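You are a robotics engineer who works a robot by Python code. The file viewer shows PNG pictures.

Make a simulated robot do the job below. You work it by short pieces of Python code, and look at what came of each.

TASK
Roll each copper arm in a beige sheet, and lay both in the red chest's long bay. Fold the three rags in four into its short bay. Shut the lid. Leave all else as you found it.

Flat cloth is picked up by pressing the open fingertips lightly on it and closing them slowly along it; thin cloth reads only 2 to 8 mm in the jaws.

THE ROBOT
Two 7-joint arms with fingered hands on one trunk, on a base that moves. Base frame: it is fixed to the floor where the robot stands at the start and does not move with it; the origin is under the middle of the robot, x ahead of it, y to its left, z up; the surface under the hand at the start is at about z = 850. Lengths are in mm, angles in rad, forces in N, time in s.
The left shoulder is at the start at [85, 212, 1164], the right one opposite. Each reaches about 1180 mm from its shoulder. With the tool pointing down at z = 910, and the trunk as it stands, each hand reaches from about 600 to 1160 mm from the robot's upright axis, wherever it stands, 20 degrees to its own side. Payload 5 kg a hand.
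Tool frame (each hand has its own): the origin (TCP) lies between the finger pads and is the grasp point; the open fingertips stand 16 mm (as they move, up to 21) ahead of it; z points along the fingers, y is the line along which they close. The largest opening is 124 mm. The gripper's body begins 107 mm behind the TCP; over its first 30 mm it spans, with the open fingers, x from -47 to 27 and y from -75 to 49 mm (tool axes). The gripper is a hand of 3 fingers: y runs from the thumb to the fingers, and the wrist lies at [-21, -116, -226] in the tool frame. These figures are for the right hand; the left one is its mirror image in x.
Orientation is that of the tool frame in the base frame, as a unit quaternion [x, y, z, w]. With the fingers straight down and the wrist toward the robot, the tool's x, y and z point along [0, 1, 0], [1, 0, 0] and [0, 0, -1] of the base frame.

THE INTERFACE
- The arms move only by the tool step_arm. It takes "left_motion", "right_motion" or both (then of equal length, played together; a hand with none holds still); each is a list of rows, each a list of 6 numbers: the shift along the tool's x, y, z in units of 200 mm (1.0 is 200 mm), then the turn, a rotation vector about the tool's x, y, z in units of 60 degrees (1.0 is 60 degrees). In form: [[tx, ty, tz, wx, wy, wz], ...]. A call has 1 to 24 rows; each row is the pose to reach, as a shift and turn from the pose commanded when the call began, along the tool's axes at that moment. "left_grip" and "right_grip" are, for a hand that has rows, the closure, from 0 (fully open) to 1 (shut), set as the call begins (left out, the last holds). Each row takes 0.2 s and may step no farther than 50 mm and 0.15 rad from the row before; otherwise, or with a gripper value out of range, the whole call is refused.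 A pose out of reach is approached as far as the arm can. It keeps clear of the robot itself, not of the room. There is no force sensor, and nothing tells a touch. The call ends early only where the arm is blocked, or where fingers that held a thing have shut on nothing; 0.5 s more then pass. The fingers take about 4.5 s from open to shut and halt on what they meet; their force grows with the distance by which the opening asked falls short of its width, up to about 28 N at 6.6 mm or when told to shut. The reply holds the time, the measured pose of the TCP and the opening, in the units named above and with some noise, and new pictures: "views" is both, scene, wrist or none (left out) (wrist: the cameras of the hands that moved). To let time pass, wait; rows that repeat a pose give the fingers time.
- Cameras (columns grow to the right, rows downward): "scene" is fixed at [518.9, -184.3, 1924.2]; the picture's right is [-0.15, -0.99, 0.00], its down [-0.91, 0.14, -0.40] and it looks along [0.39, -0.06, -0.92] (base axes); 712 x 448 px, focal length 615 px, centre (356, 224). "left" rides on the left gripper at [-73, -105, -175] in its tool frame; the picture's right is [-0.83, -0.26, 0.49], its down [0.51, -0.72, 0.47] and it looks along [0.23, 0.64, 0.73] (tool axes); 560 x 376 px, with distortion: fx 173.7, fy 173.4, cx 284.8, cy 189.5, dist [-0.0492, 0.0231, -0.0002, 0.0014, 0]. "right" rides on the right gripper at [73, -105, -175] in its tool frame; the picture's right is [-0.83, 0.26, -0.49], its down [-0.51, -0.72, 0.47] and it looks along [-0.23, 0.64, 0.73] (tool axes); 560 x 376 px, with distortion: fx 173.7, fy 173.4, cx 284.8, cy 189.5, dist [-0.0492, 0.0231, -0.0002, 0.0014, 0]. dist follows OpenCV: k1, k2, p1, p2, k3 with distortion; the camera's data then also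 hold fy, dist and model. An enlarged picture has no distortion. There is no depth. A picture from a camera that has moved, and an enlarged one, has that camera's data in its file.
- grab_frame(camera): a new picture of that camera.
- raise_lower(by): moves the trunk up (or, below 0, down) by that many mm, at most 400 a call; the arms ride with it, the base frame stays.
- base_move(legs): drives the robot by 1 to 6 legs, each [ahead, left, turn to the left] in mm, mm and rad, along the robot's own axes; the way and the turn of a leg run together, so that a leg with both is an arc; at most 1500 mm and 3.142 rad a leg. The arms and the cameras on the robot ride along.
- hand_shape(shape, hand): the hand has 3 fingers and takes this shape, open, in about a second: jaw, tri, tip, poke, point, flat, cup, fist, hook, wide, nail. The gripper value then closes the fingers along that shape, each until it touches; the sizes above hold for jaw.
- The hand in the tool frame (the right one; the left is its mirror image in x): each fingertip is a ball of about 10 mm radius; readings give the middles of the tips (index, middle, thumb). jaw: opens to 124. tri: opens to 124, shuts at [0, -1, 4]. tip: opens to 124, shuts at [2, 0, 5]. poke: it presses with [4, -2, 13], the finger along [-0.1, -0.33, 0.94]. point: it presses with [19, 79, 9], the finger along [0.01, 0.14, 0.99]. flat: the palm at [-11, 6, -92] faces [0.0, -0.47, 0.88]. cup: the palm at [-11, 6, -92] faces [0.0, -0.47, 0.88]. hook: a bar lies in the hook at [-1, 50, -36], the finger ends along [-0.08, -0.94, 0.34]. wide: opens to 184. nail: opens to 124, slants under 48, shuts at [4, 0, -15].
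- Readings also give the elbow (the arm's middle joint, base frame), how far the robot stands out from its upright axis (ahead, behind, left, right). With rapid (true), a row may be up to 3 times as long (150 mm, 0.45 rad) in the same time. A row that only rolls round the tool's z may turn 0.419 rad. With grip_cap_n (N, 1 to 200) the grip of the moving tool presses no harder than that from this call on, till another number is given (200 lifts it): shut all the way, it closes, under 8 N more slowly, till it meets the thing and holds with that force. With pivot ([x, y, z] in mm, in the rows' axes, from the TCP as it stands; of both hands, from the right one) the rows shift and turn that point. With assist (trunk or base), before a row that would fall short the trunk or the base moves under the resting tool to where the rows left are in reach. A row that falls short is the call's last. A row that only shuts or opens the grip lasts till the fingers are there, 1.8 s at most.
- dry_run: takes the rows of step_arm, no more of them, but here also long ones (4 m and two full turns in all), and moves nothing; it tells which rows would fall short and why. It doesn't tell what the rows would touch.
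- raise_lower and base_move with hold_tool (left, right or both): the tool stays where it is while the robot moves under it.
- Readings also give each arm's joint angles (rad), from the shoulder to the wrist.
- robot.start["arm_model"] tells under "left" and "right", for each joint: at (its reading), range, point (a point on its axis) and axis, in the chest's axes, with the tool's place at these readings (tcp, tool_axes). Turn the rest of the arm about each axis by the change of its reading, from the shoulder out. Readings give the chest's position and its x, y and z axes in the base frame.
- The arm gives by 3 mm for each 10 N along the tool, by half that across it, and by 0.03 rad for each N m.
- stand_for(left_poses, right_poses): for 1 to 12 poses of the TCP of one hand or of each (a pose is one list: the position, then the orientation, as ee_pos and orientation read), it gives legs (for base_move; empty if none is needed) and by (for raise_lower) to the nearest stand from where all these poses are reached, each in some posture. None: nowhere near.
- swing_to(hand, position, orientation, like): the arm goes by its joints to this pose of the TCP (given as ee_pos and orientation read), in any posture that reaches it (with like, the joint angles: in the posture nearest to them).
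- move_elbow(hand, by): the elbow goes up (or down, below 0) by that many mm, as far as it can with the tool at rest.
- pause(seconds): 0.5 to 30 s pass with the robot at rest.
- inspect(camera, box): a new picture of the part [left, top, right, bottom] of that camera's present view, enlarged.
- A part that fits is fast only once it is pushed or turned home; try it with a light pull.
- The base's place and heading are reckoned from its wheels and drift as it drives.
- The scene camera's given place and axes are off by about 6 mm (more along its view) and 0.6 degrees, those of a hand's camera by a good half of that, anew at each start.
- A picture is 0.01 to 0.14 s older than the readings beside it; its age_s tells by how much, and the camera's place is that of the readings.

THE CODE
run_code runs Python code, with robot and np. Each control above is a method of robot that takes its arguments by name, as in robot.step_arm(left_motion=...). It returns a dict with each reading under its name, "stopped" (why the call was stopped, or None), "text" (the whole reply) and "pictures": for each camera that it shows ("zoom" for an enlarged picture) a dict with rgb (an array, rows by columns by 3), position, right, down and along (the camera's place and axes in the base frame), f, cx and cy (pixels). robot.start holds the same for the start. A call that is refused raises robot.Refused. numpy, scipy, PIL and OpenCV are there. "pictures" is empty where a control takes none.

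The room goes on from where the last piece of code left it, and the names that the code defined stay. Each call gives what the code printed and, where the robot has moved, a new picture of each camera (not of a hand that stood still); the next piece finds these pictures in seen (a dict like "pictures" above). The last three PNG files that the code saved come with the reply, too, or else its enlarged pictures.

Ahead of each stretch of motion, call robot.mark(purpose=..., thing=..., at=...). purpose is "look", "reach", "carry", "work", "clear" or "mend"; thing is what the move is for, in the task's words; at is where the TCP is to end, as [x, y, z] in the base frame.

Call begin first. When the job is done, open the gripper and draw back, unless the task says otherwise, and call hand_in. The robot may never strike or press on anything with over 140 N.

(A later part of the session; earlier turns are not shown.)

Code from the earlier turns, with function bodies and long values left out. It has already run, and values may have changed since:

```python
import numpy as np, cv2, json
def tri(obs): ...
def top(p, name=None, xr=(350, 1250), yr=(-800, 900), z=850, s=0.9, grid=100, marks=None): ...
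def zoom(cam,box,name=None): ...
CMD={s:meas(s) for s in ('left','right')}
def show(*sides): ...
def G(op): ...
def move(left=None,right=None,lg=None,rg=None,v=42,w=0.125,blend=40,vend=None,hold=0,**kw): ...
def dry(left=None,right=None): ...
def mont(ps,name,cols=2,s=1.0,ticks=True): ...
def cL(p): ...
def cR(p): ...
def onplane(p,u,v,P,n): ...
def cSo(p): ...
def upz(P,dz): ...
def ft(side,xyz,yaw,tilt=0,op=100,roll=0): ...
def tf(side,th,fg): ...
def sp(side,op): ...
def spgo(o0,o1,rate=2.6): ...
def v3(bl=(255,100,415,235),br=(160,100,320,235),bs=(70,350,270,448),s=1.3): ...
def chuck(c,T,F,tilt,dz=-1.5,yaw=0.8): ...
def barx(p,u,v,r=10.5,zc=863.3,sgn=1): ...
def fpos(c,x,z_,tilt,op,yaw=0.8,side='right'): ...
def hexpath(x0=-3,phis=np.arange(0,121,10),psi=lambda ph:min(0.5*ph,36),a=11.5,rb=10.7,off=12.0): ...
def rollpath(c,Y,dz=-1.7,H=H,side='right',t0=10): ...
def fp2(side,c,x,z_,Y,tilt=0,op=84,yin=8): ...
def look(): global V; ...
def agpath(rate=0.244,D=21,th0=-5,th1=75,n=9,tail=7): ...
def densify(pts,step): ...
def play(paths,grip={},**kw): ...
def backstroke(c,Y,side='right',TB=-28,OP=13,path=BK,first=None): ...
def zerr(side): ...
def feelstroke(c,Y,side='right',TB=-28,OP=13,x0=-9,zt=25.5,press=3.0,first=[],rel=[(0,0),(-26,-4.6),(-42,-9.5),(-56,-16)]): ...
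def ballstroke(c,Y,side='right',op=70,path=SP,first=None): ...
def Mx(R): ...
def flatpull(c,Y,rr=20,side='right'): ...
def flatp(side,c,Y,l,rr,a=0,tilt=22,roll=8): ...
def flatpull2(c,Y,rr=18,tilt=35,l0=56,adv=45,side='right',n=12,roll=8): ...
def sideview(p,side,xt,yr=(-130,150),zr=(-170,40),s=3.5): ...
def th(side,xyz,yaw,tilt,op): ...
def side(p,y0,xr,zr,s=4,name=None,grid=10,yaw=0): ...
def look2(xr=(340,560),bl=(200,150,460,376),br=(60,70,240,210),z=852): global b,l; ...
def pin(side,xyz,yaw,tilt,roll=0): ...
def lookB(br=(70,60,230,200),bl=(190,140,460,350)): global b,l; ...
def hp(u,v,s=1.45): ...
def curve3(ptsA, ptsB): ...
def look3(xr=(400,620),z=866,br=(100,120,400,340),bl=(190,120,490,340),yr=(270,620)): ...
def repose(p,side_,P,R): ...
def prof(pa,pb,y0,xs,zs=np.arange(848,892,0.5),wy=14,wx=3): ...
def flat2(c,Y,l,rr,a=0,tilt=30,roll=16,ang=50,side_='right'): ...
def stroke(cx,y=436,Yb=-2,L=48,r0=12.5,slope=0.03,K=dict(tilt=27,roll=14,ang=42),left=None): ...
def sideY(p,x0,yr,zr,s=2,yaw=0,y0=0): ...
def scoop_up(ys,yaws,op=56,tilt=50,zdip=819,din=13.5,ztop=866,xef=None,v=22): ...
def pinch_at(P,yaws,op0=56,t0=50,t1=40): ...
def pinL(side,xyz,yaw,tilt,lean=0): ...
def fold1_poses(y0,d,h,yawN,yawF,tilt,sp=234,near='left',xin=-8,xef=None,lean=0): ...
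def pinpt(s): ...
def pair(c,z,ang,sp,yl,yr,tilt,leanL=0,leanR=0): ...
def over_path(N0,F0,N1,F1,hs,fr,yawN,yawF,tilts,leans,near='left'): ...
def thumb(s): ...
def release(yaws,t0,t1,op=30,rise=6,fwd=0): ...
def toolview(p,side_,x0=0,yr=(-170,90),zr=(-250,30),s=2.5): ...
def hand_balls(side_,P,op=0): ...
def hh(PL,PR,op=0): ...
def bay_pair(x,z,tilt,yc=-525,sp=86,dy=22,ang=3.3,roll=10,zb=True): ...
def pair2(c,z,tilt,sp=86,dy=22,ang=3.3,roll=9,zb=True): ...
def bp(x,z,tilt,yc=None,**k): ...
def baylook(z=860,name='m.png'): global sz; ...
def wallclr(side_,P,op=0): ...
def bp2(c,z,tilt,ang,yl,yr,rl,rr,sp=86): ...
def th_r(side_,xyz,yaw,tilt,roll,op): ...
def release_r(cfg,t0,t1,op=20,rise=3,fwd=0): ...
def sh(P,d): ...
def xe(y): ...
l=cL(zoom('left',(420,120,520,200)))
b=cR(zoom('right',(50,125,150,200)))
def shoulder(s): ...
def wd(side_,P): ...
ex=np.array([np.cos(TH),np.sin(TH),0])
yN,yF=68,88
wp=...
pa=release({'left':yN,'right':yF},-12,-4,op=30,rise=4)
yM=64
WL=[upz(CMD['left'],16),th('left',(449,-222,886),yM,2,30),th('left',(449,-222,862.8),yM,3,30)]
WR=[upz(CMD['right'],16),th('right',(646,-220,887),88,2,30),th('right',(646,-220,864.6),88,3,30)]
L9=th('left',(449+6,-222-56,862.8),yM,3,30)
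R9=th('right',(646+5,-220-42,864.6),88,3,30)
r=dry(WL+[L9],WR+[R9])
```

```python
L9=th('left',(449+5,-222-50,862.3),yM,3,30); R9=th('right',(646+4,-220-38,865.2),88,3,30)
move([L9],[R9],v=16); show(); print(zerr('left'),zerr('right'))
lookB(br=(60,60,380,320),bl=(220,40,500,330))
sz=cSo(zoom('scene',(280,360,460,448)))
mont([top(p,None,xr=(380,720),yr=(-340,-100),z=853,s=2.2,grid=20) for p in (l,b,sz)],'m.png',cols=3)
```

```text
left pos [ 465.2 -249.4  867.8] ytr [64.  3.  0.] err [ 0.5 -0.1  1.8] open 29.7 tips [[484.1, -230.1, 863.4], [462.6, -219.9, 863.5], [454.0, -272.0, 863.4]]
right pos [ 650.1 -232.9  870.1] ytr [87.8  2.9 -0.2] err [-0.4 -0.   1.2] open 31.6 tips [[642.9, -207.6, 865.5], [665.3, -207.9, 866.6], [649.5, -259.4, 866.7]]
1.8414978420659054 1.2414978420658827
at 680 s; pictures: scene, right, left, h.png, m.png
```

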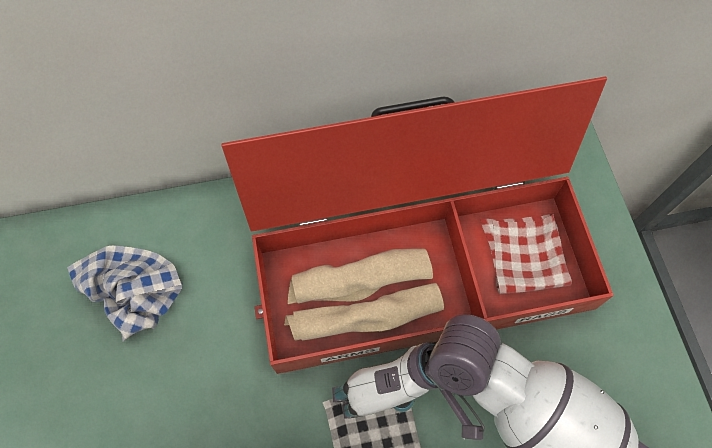

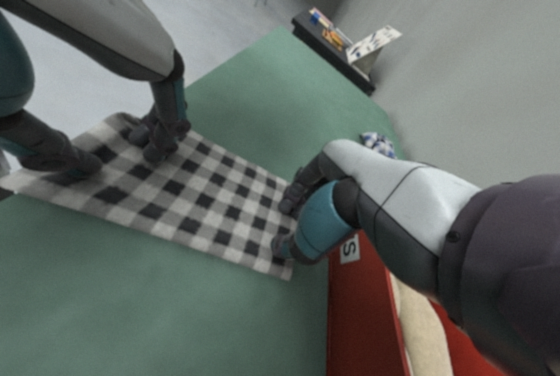

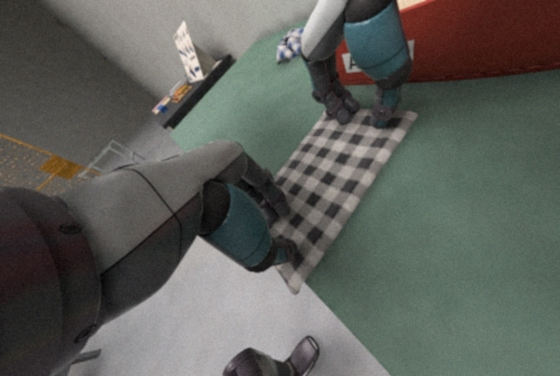

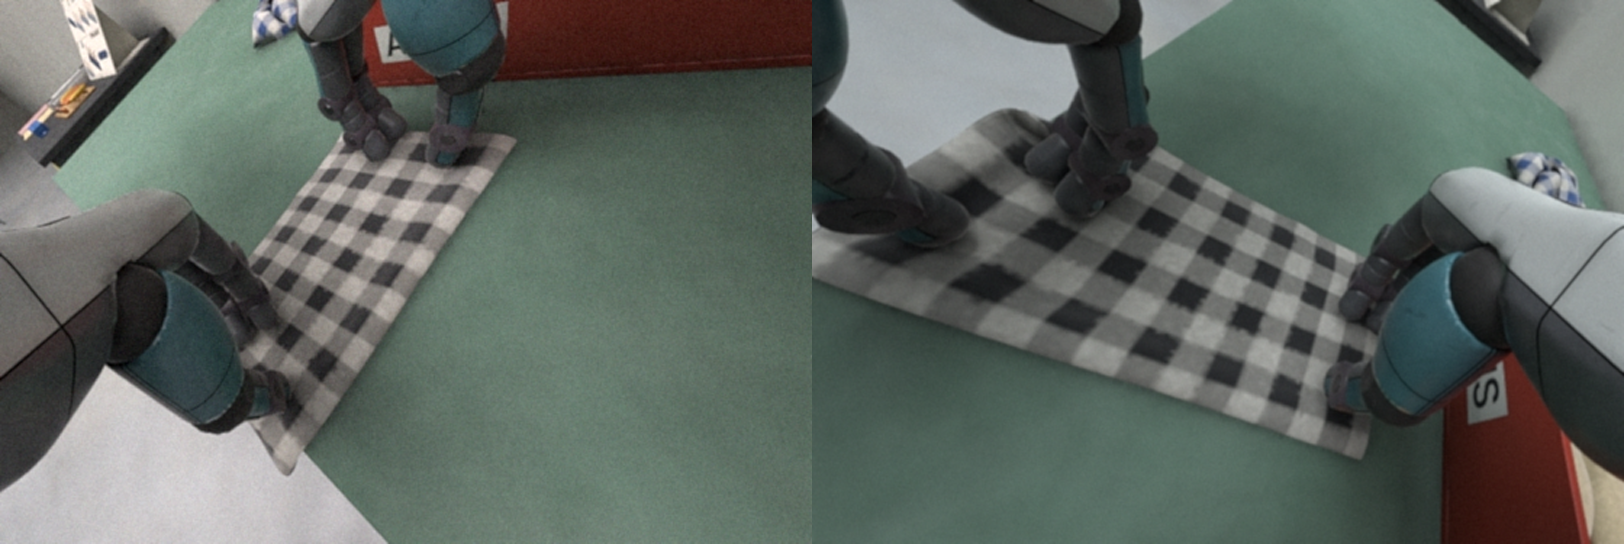

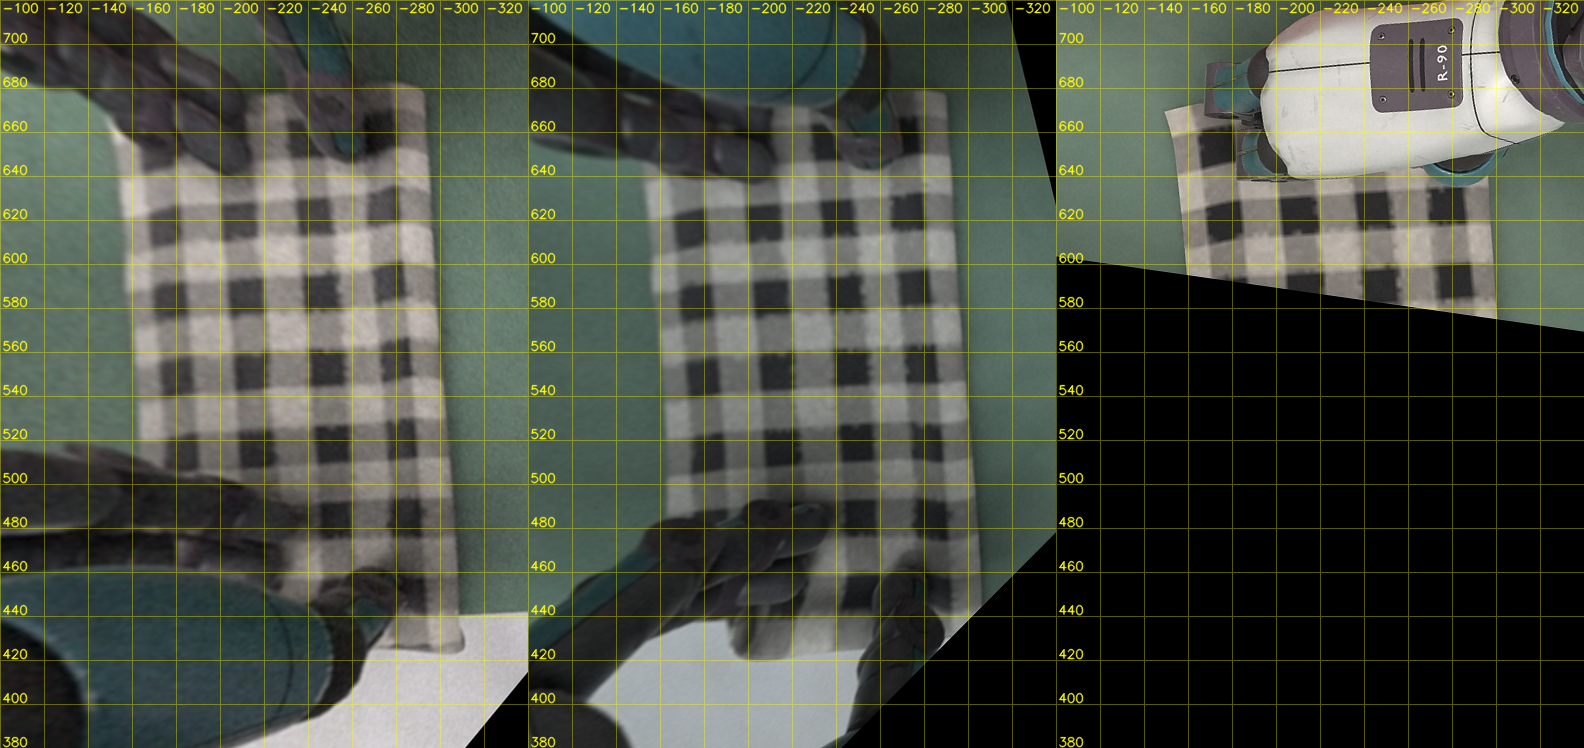

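```python
WL=[upz(CMD['left'],16),ft('left',(462,-172,884),72,-22,30)]
WR=[upz(CMD['right'],16),ft('right',(646,-158,885),88,-22,30)]
print([hh(a,b_,30) for a,b_ in zip(WL,WR)])
r=dry(WL,WR)
if 'every row' in r['text']:
    move(WL,WR,v=26,blend=10); show()
    lookB(br=(20,60,380,376),bl=(200,40,540,376))
    sz=cSo(zoom('scene',(280,360,460,448)))
    mont([top(p,None,xr=(380,720),yr=(-340,-100),z=853,s=2.2,grid=20) for p in (l,b,sz)],'m.png',cols=3)
```

```text
[55.0, 16.0]
every row is in reach
left fingertips at the last pose, as now bent (base frame): [[474.0, -176.0, 884.0], [451.0, -169.0, 884.0], [452.0, -217.0, 905.0]]
right fingertips at the last pose, as now bent (base frame): [[634.0, -158.0, 884.0], [657.0, -158.0, 885.0], [641.0, -204.0, 907.0]]
left pos [ 458.7 -193.3  898. ] ytr [ 72.  -21.6  -0.1] err [-0.4 -0.1 -0.1] open 30.5 tips [[473.5, -175.5, 883.3], [450.8, -168.3, 883.4], [451.9, -218.9, 904.2]]
right pos [ 641.5 -178.4  898.1] ytr [ 88.  -21.9   0. ] err [-0.6  0.7 -1. ] open 31.6 tips [[634.1, -157.4, 883.4], [656.5, -157.2, 884.1], [641.0, -203.9, 906.1]]
at 682 s; pictures: scene, right, left, h.png, m.png
```

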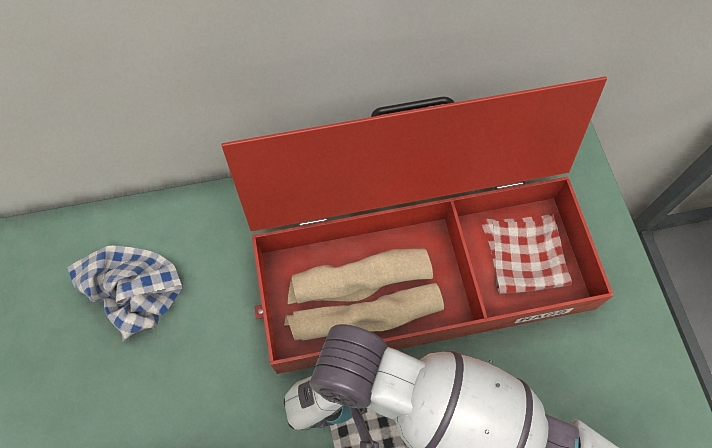

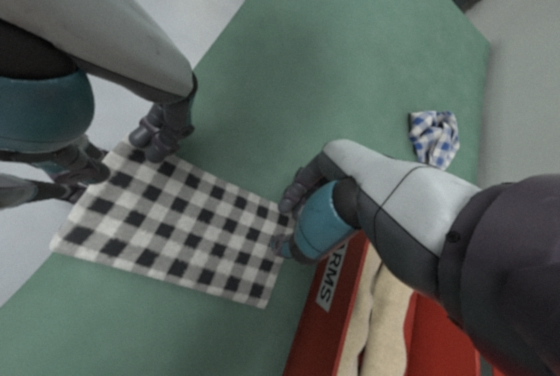

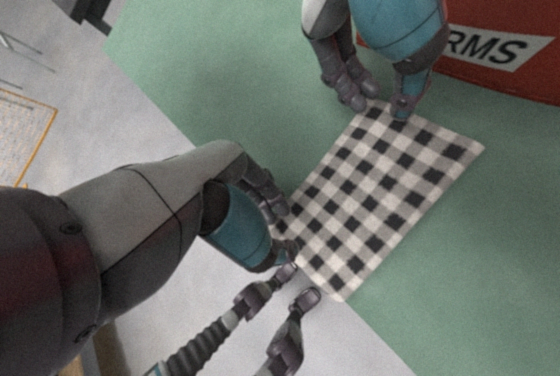

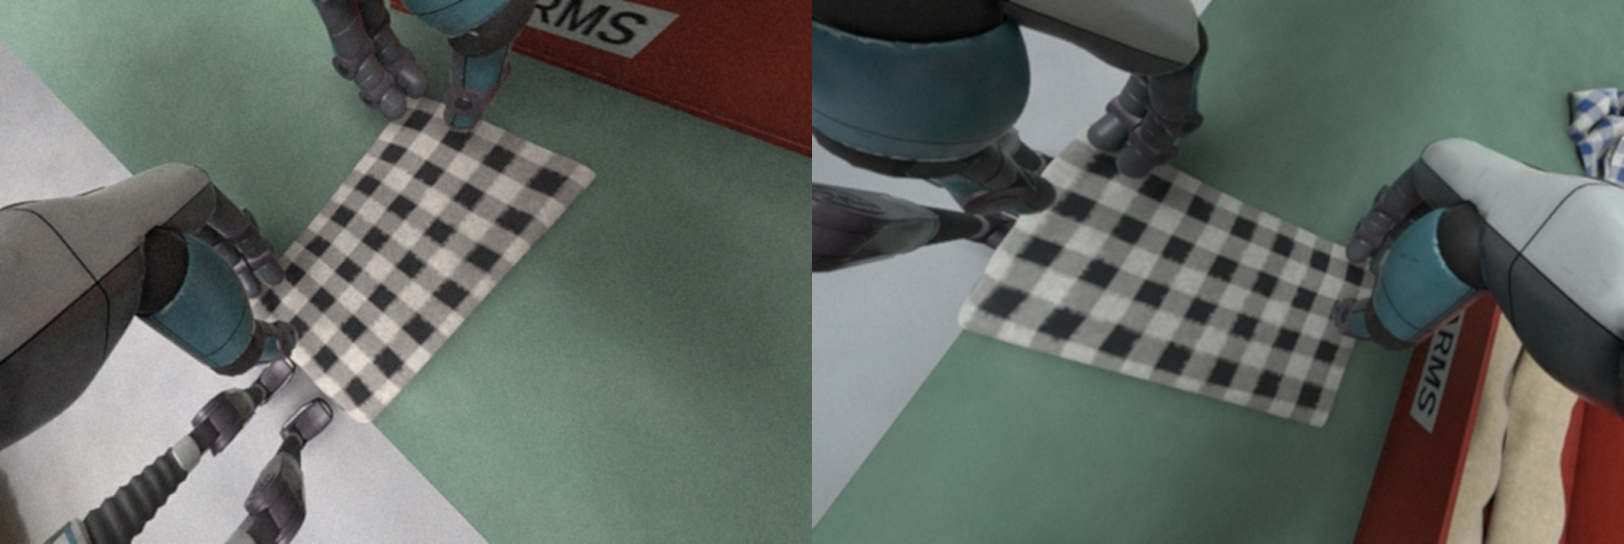

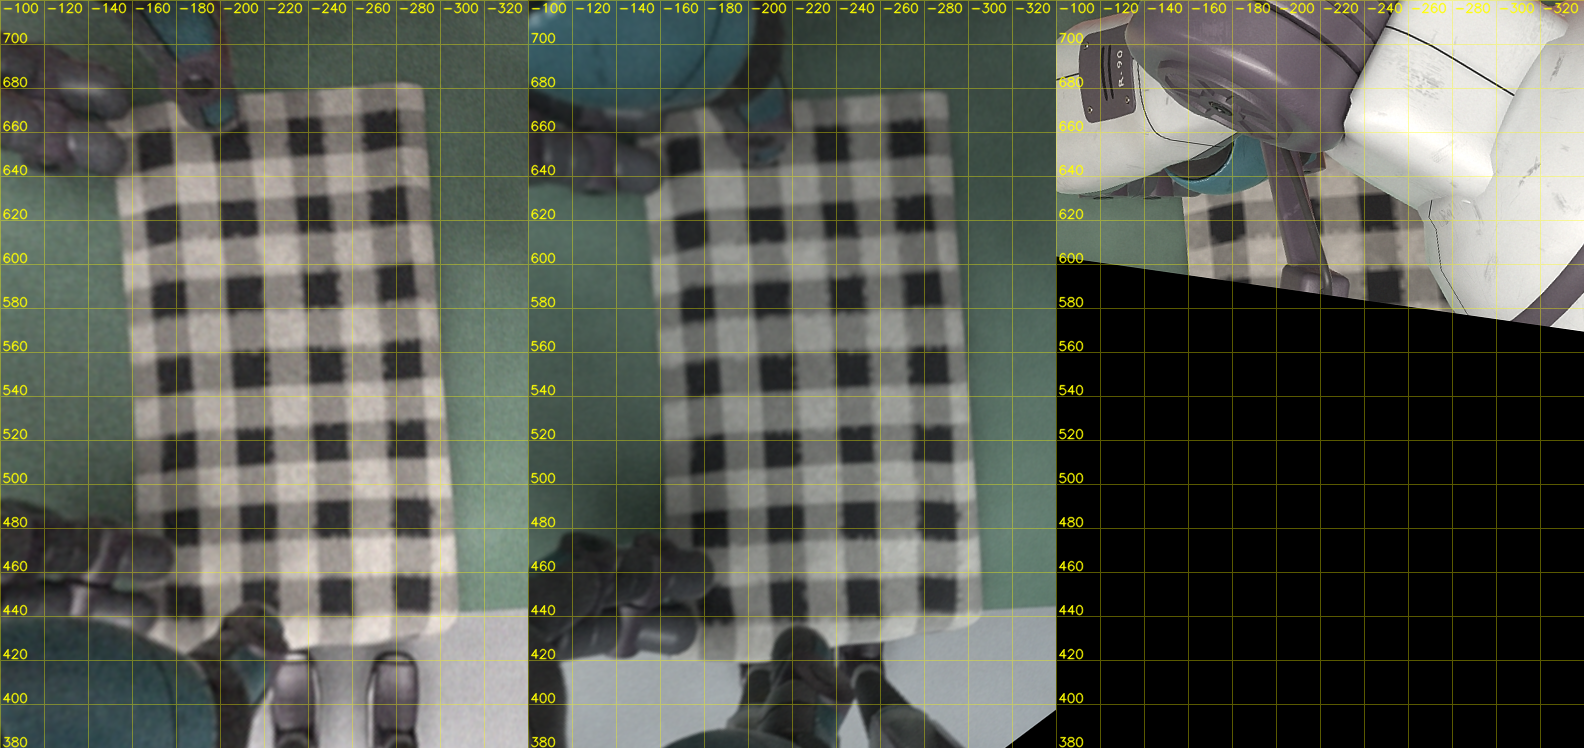

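```python
La=ft('left',(462,-171,861.5),74,-20,30); Ra=ft('right',(646,-159,863.3),90,-20,30)
Lb=ft('left',(464,-197,862.0),74,-20,30); Rb=ft('right',(648,-183,863.8),90,-20,30)
print(hh(La,Ra,30))
move([La],[Ra],v=20); print(zerr('left'),zerr('right'))
move([Lb],[Rb],v=10); show(); print(zerr('left'),zerr('right'))
lookB(br=(20,60,380,376),bl=(200,40,540,376))
mont([top(p,None,xr=(380,720),yr=(-340,-100),z=853,s=2.2,grid=20) for p in (l,b)],'m.png',cols=2)
```

```text
13.2
0.6681332462142109 0.8347058177690769
left pos [ 462.  -218.9  876.2] ytr [ 73.9 -19.9   0.1] err [ 0.2 -0.1  0.9] open 30.2 tips [[475.2, -200.6, 862.9], [453.4, -193.8, 862.3], [456.0, -244.9, 881.6]]
right pos [ 643.2 -203.   878.2] ytr [ 90.  -19.8  -0.1] err [-1.6  1.7  1. ] open 30.5 tips [[634.6, -182.8, 865.3], [658.0, -181.1, 866.0], [643.6, -228.8, 885.3]]
0.8681332462142564 1.0347058177691224
at 686 s; pictures: scene, right, left, h.png, m.png
```

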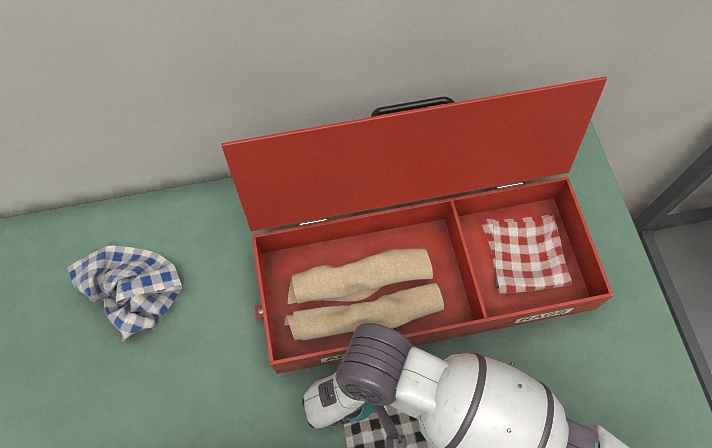

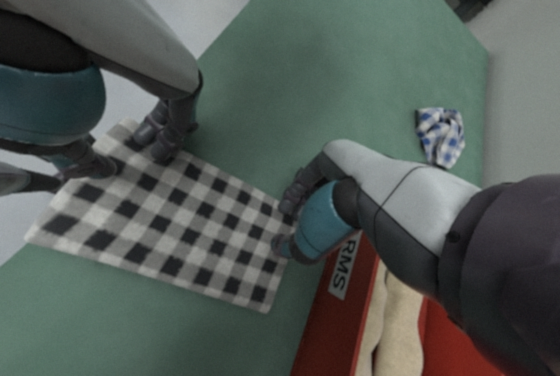

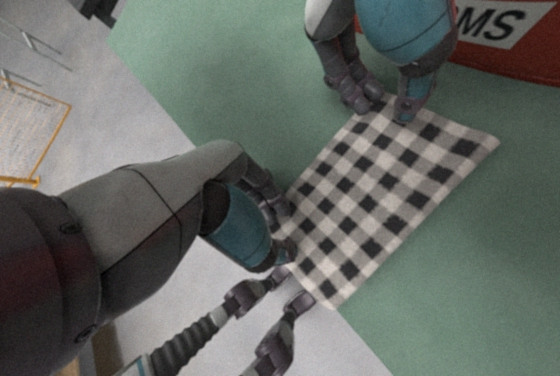

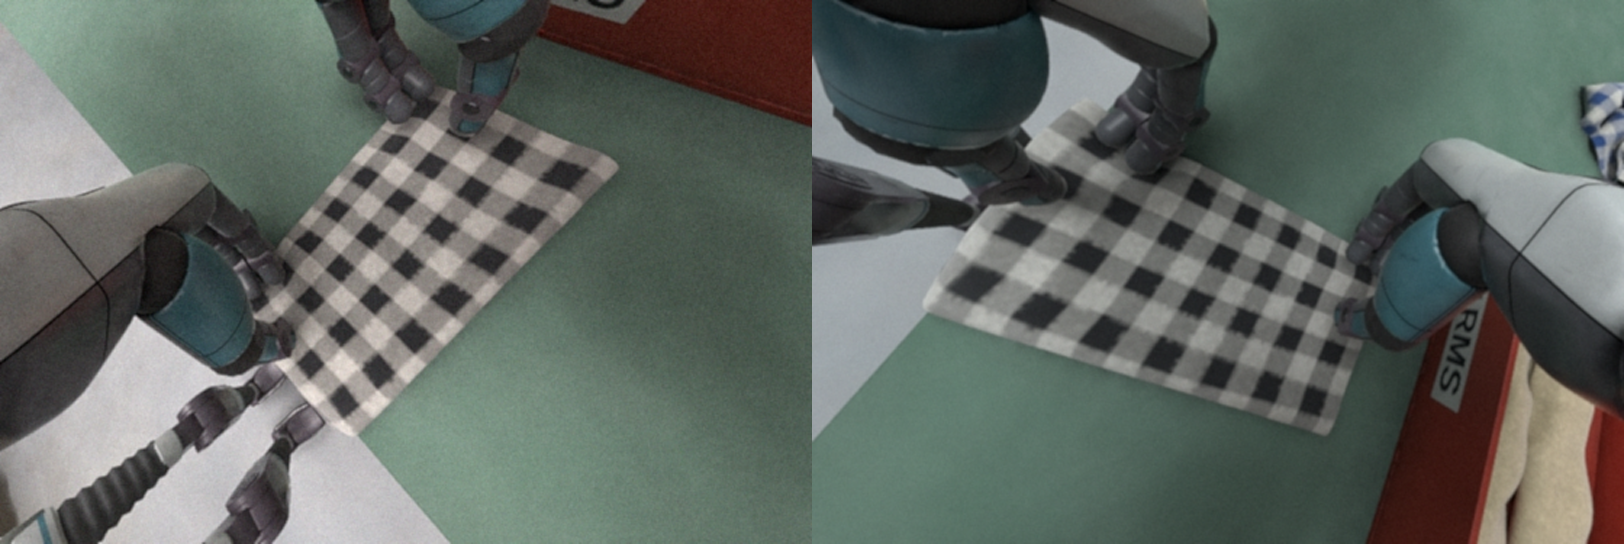

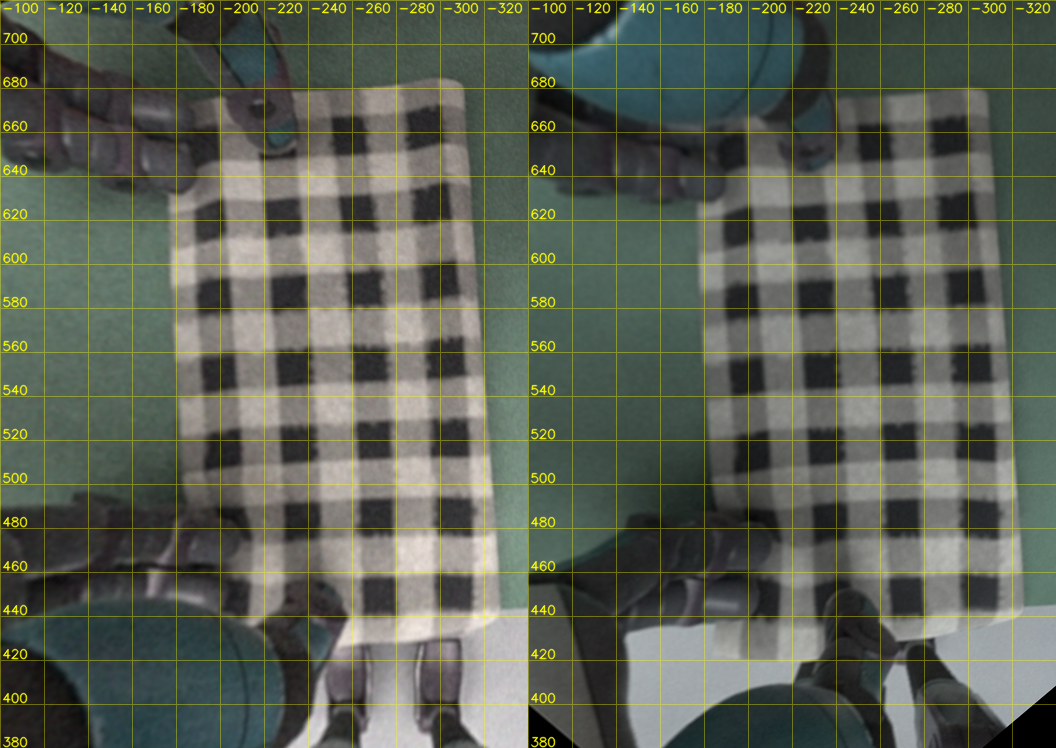

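```python
ys={'left':-219,'right':-312}; yw={'left':-28,'right':32}
OP2=60
WL=[upz(CMD['left'],22),th('left',(490,-195,900),20,5,45),th('left',(475,-195,893),-15,30,52),th('left',(428,-208,885),-26,48,OP2),th('left',(xe(-219)-48,-219,858),-28,52,OP2)]
WR=[upz(CMD['right'],22),th('right',(620,-290,915),70,5,45),th('right',(520,-345,905),48,28,52),th('right',(438,-332,890),35,47,OP2),th('right',(xe(-312)-48,-312,860),32,52,OP2)]
S2L=[th('left',(xe(-219)-13,-219,810),-28,52,OP2),th('left',(xe(-219)-13,-219,866),-28,52,OP2),th('left',(xe(-219)-13,-219,866),-28,40,0)]
S2R=[th('right',(xe(-312)-13,-312,812),32,52,OP2),th('right',(xe(-312)-13,-312,868),32,52,OP2),th('right',(xe(-312)-13,-312,868),32,40,0)]
print([wd('left',p) for p in WL+S2L],[wd('right',p) for p in WR+S2R],[hh(a,b_,OP2) for a,b_ in zip(WL+S2L,WR+S2R)])
r=dry(WL+S2L,WR+S2R)
```

```text
[472, 434, 384, 386, 399, 458, 410, 387] [735, 635, 472, 405, 412, 471, 424, 403] [14.3, 53.1, 50.9, 32.8, 6.8, 6.8, 6.8, 18.8]
every row is in reach
left fingertips at the last pose, as now bent (base frame): [[443.0, -239.0, 887.0], [453.0, -219.0, 887.0], [409.0, -214.0, 855.0]]
right fingertips at the last pose, as now bent (base frame): [[445.0, -291.0, 888.0], [458.0, -310.0, 888.0], [415.0, -319.0, 858.0]]
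at 686 s; pictures: scene
```

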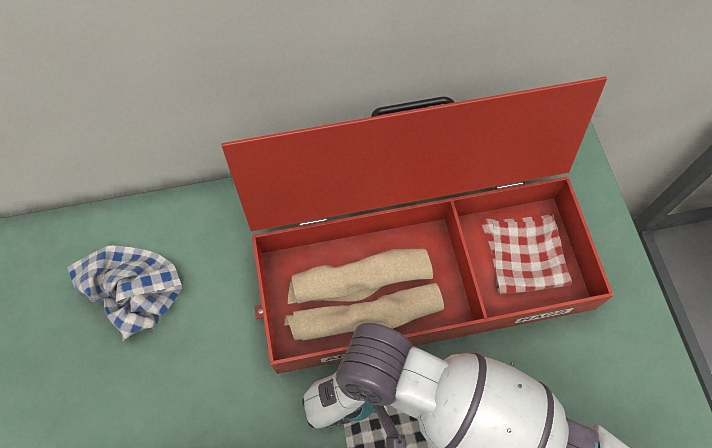

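```python
yw={'left':-20,'right':26}
WL=[upz(CMD['left'],22),th('left',(492,-195,900),20,5,45),th('left',(480,-195,892),-12,30,52),th('left',(434,-208,884),-19,48,OP2),th('left',(xe(-219)-46,-219,856),-20,52,OP2)]
WR=[sh(CMD['right'],(6,0,22)),th('right',(620,-290,915),70,5,45),th('right',(520,-345,905),45,28,52),th('right',(438,-332,890),30,47,OP2),th('right',(xe(-312)-46,-312,858),26,52,OP2)]
print([wd('left',p) for p in WL],[hh(a,b_,OP2) for a,b_ in zip(WL,WR)])
r=dry(WL,WR)
if 'every row' in r['text']:
    robot.mark(purpose='reach',thing='black rag',at=[float(v) for v in WL[-1][0]])
    move(WL,WR,lg=G(OP2),rg=G(OP2),v=32,blend=18)
    show()
    lookB(br=(180,160,330,300),bl=(230,160,380,300))
    mont([side(l,-312,(390,480),(800,880),s=7),side(b,-215,(390,480),(800,880),s=7)],'m.png')
```

```text
[472, 436, 387, 384, 396] [19.4, 51.3, 54.7, 42.6, 17.4]
every row is in reach
left fingertips at the last pose, as now bent (base frame): [[426.0, -241.0, 905.0], [433.0, -219.0, 905.0], [396.0, -223.0, 866.0]]
right fingertips at the last pose, as now bent (base frame): [[427.0, -286.0, 906.0], [437.0, -306.0, 907.0], [400.0, -308.0, 869.0]]
left pos [ 410.1 -227.3  889.4] ytr [-20.3  52.   -0. ] err [ 0.5 -0.9  0.5] open 59.4 tips [[434.0, -245.3, 916.6], [441.5, -222.0, 916.6], [388.2, -219.8, 855.6]]
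right pos [ 413.2 -301.1  891.1] ytr [26.2 51.8 -0.1] err [-0.1  0.2  0.2] open 56.4 tips [[435.5, -281.2, 917.8], [446.5, -300.9, 919.1], [392.5, -312.1, 857.0]]
at 691 s; pictures: scene, right, left, h.png, m.png
```

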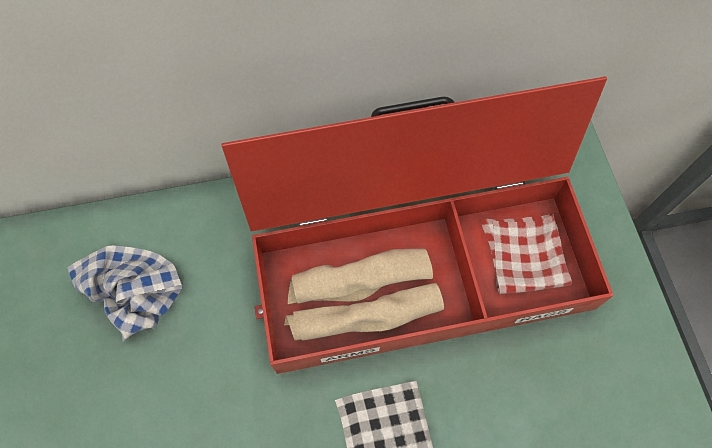

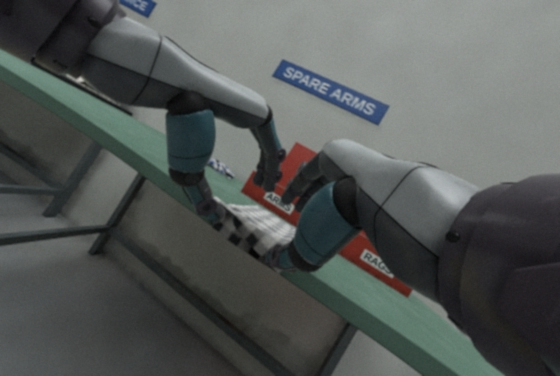

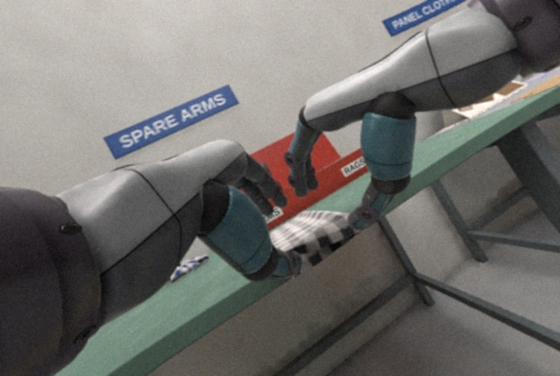

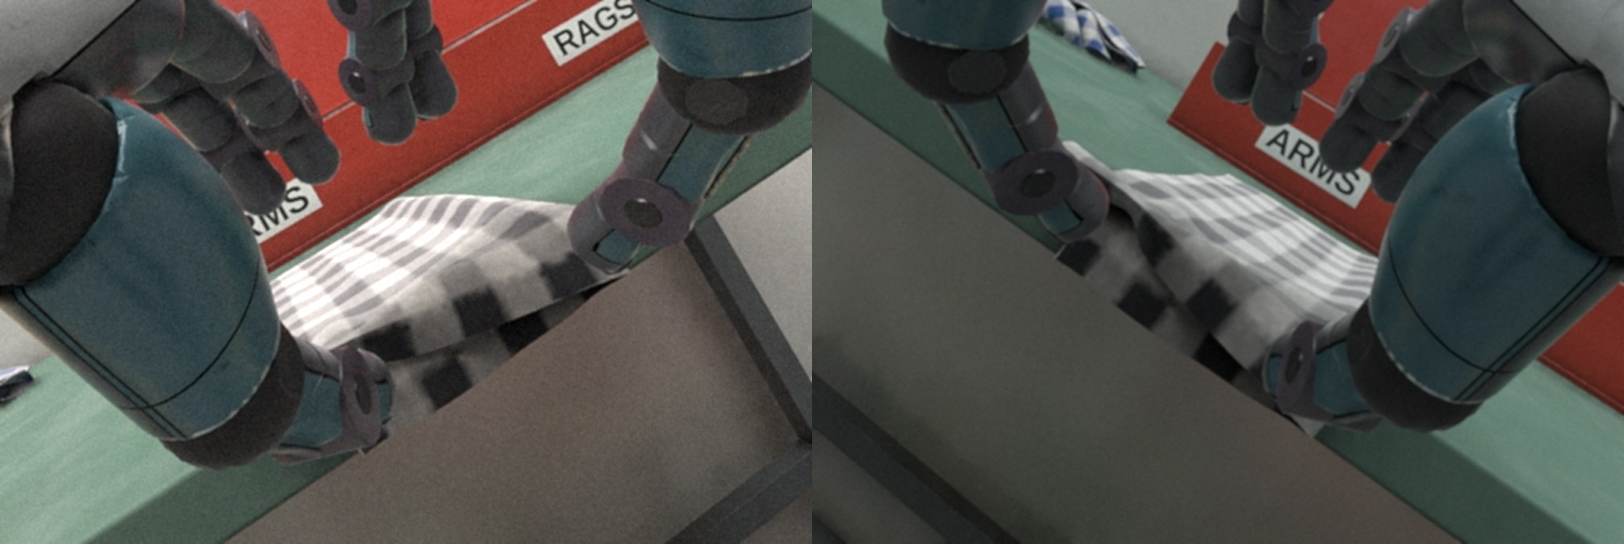

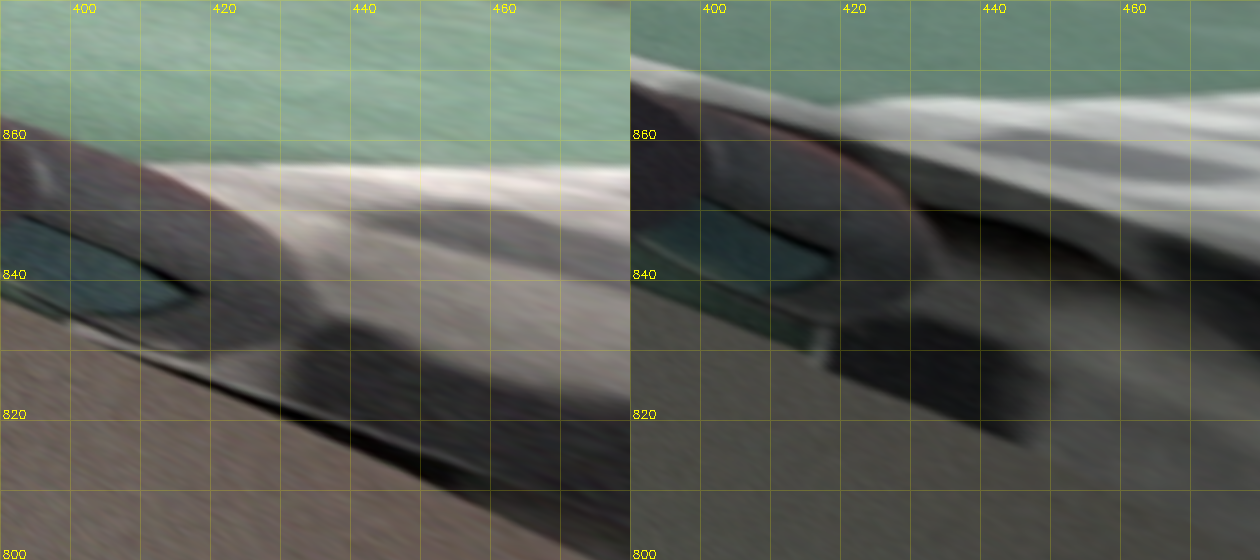

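```python
prs={'botcorner':((363,453),(1057,257)),'bot_sq1':((445,378),(1143,300)),'bot_sq1_edge':((436,408),(1118,303)),'bot_sq1_edge2':((470,385),(1147,326)),'bot_sq2':((525,332),(1215,355)),'top_sq1':((385,340),(1157,240)),'top_sq2':((478,310),(1208,300)),'top_sq2e':((465,336),(1185,303)),'fold_end':((630,270),(1312,435))}
for k,(a_,b_) in prs.items():
    X,e=tri([hp(*a_),hp(*b_)]); print(k,X.round(1),e,round(xe(X[1]),1))
print(l['position'],b['position'])
# table edge by the same cameras for reference
print([onplane(*hp(*q),np.array([xe(-219),-219,0]),ex).round(1) for q in [(120,500),(230,540),(1380,455),(1500,543)]])
```

```text
botcorner [ 429.5 -208.7  820.6] [2.3, 2.3] 433.0
bot_sq1 [ 432.2 -246.3  825.8] [2.5, 2.5] 435.0
bot_sq1_edge [ 432.8 -238.2  818.8] [2.7, 2.7] 434.6
bot_sq1_edge2 [ 432.9 -252.8  818.7] [2.5, 2.5] 435.4
bot_sq2 [ 434.4 -280.   823.9] [3.2, 3.2] 436.9
top_sq1 [ 442.2 -234.9  844.7] [1.8, 1.8] 434.4
top_sq2 [ 429.1 -268.4  840.9] [2.6, 2.6] 436.3
top_sq2e [ 434.1 -260.3  833.6] [2.4, 2.4] 435.8
fold_end [ 430.5 -324.5  823.5] [3.1, 3.1] 439.3
[ 195.054 -230.452  919.273] [ 197.28  -327.043  918.506]
[array([ 428.8, -132.3,  849.2]), array([ 430.1, -156. ,  817.9]), array([ 440.6, -347.9,  831.5]), array([ 443.3, -395.7,  830.7])]
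at 691 s; pictures: none, as the robot has not moved
```

```python
def fp(s,dx,z): 
    y={'left':-233,'right':-292}[s]; return ft(s,(xe(y)+dx,y,z),yw[s],52,{'left':59.4,'right':57}[s])
robot.mark(purpose='work',thing='black rag',at=[440,-227,835])
move([fp('left',4,880),fp('left',18,870),fp('left',18,862.6)],[fp('right',4,882),fp('right',18,872),fp('right',18,864.6)],v=20,blend=6)
show(); print(zerr('left'),zerr('right'))
lookB(br=(180,160,330,300),bl=(230,160,380,300))
```

```text
left pos [ 424.5 -227.3  835.5] ytr [-20.3  52.   -0. ] err [ 0.5 -0.3  0.6] open 59.4 tips [[448.4, -245.3, 862.7], [455.9, -222.0, 862.7], [402.6, -219.8, 801.7]]
right pos [ 428.9 -301.7  837.5] ytr [26.3 51.8 -0. ] err [-0.2 -0.1 -0.2] open 56.4 tips [[451.2, -281.8, 864.2], [462.2, -301.4, 865.4], [408.2, -312.7, 803.4]]
0.6295964019965368 -0.21924451734264494
at 693 s; pictures: scene, right, left, h.png
```

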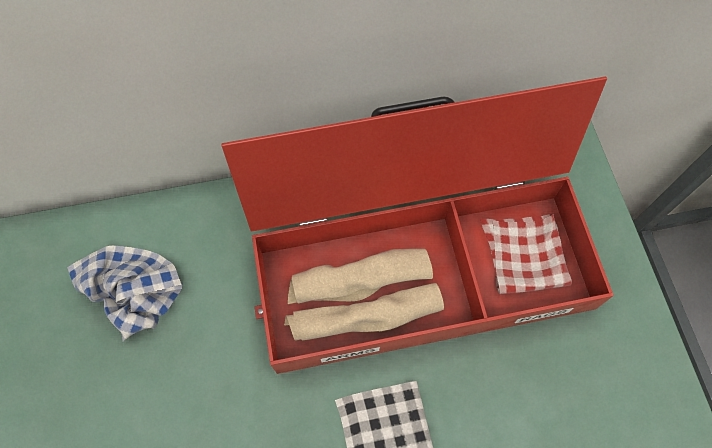

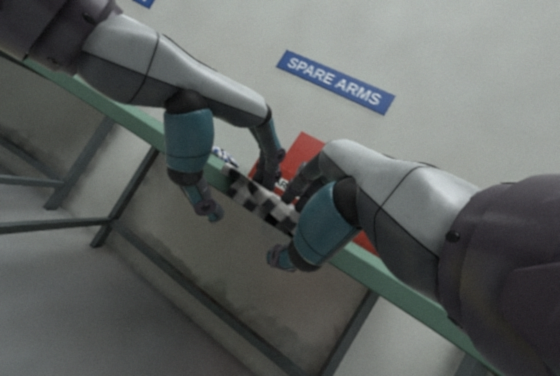

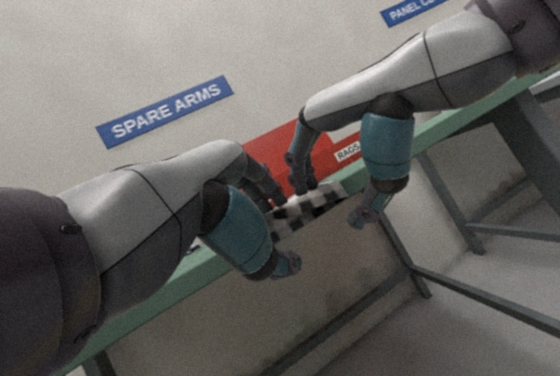

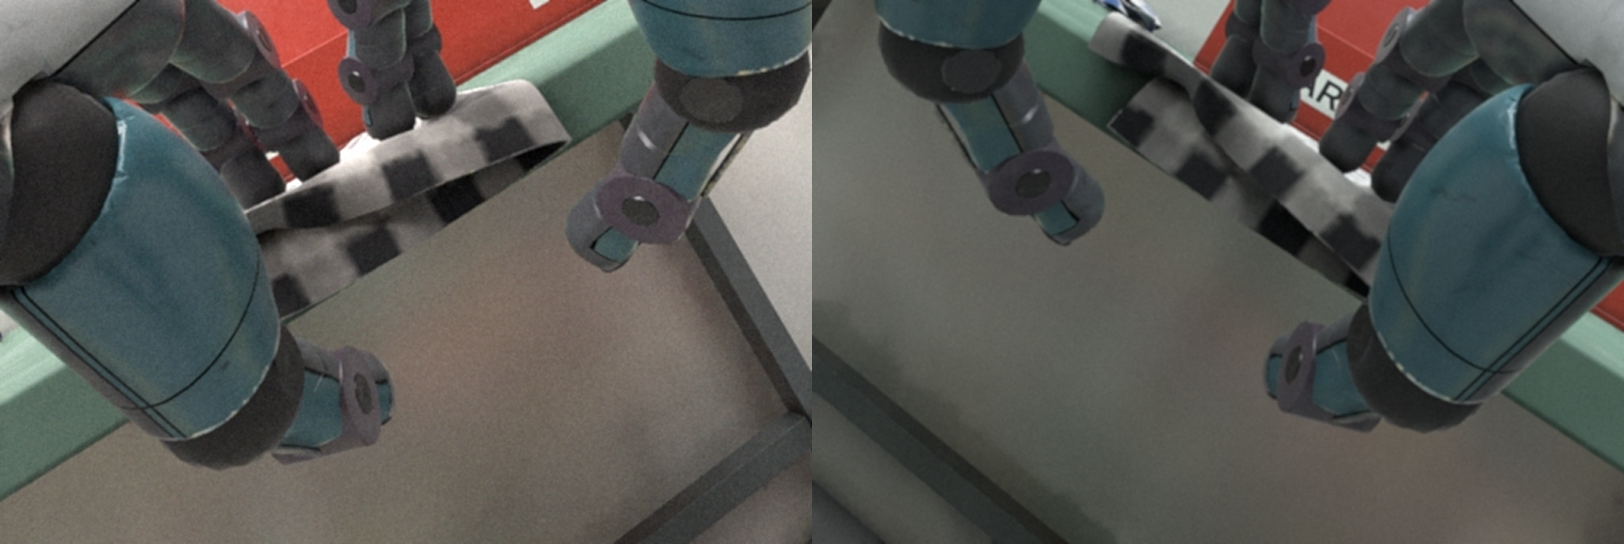

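```python
l=cL(zoom('left',(235,160,365,260))); b=cR(zoom('right',(195,150,325,250)))
def front(p,dx): return sideY(p,xe(-260)+dx,(-345,-165),(805,880),s=4.4,yaw=3.15,y0=-260)
mont([front(l,-4),front(b,-4),front(l,-16),front(b,-16)],'m.png'); mont([l,b],'h.png',s=1.45)
print(l['position'],b['position'])
```

```text
[ 209.454 -230.452  865.574] [ 213.38  -327.545  864.707]
at 693 s; pictures: m.png, h.png
```

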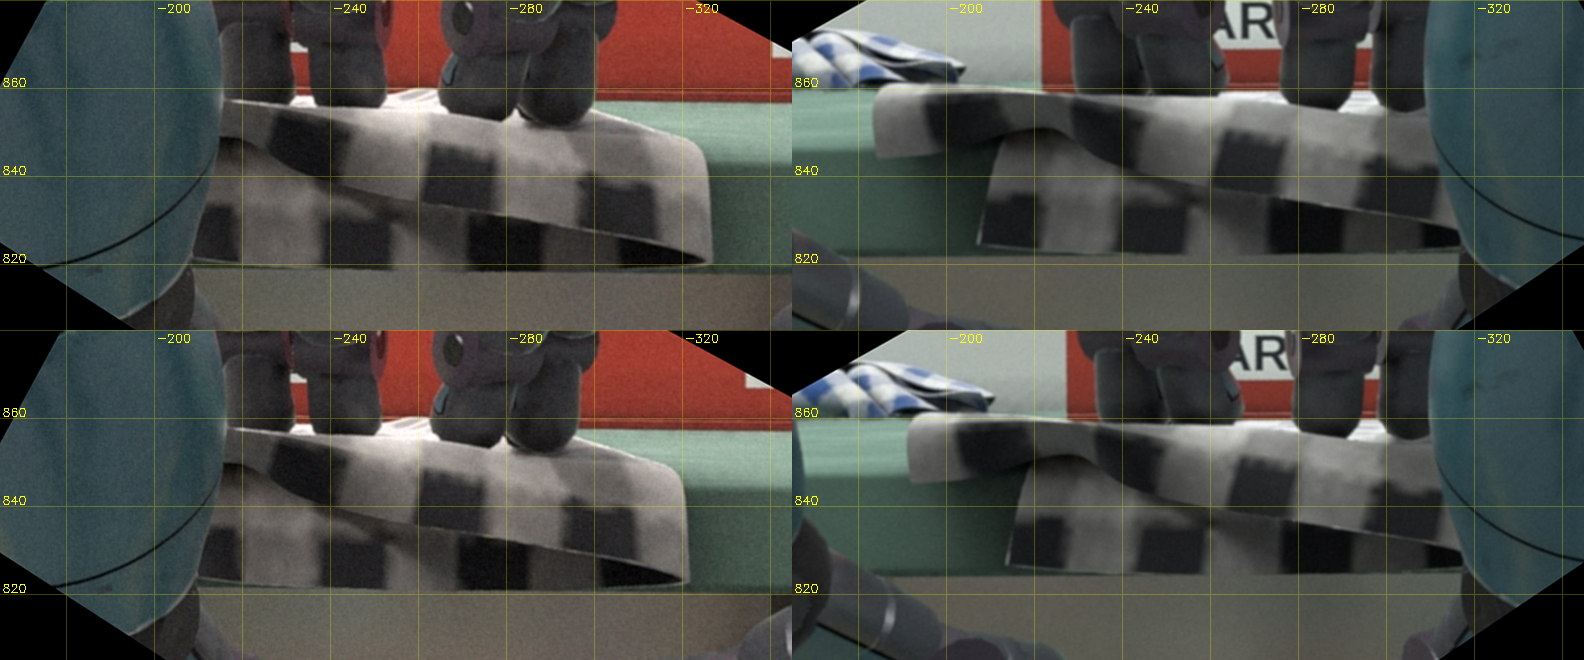

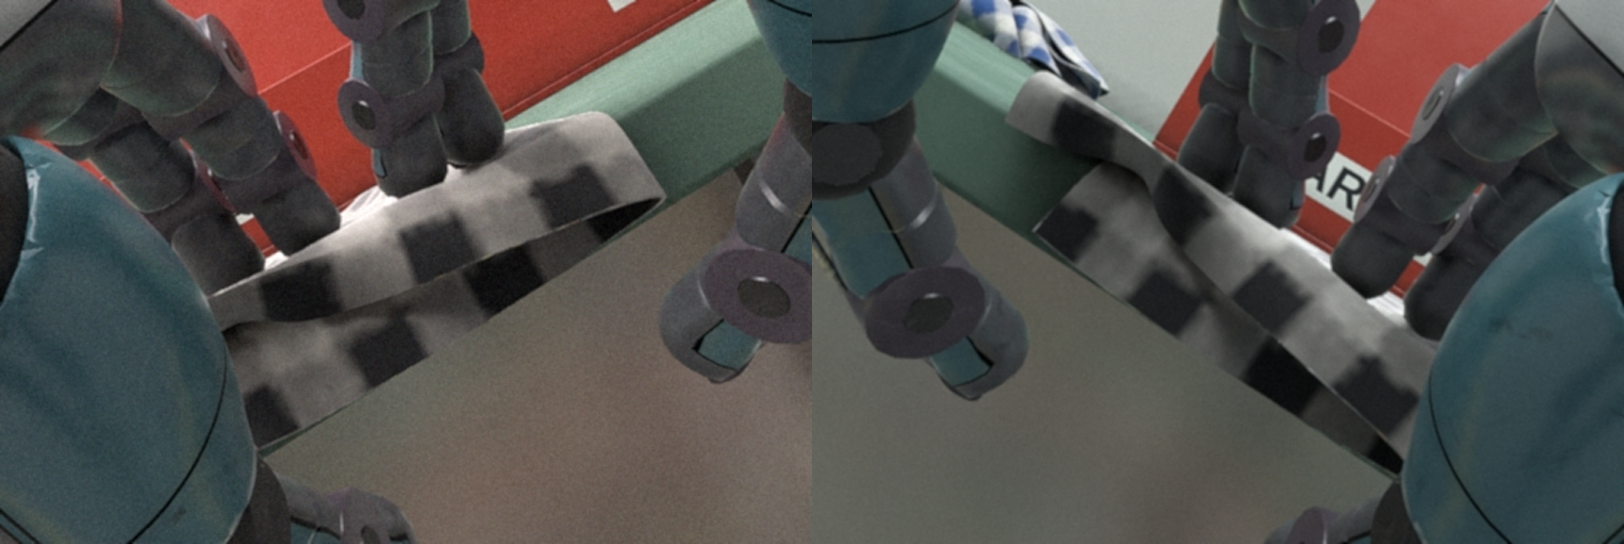

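```python
move([fp('left',18.5,860.6),fp('left',28.5,860.6)],[fp('right',18.5,862.6),fp('right',29.5,862.6)],v=6,blend=1)
show(); print(zerr('left'),zerr('right'))
l=cL(zoom('left',(235,160,365,260))); b=cR(zoom('right',(195,150,325,250)))
mont([front(l,-4),front(b,-4),front(l,-16),front(b,-16)],'m.png'); mont([l,b],'h.png',s=1.45)
```

```text
left pos [ 434.3 -227.2  832.7] ytr [-20.3  52.   -0. ] err [-0.2 -0.2 -0.2] open 59.4 tips [[458.2, -245.3, 859.8], [465.7, -221.9, 859.9], [412.4, -219.7, 798.9]]
right pos [ 440.4 -301.9  835.2] ytr [26.2 51.8  0. ] err [-0.2 -0.3 -0.5] open 56.4 tips [[462.8, -282.0, 861.9], [473.7, -301.7, 863.1], [419.7, -312.8, 801.1]]
-0.17040359800341776 -0.5192445173425995
at 694 s; pictures: scene, right, left, m.png, h.png
```

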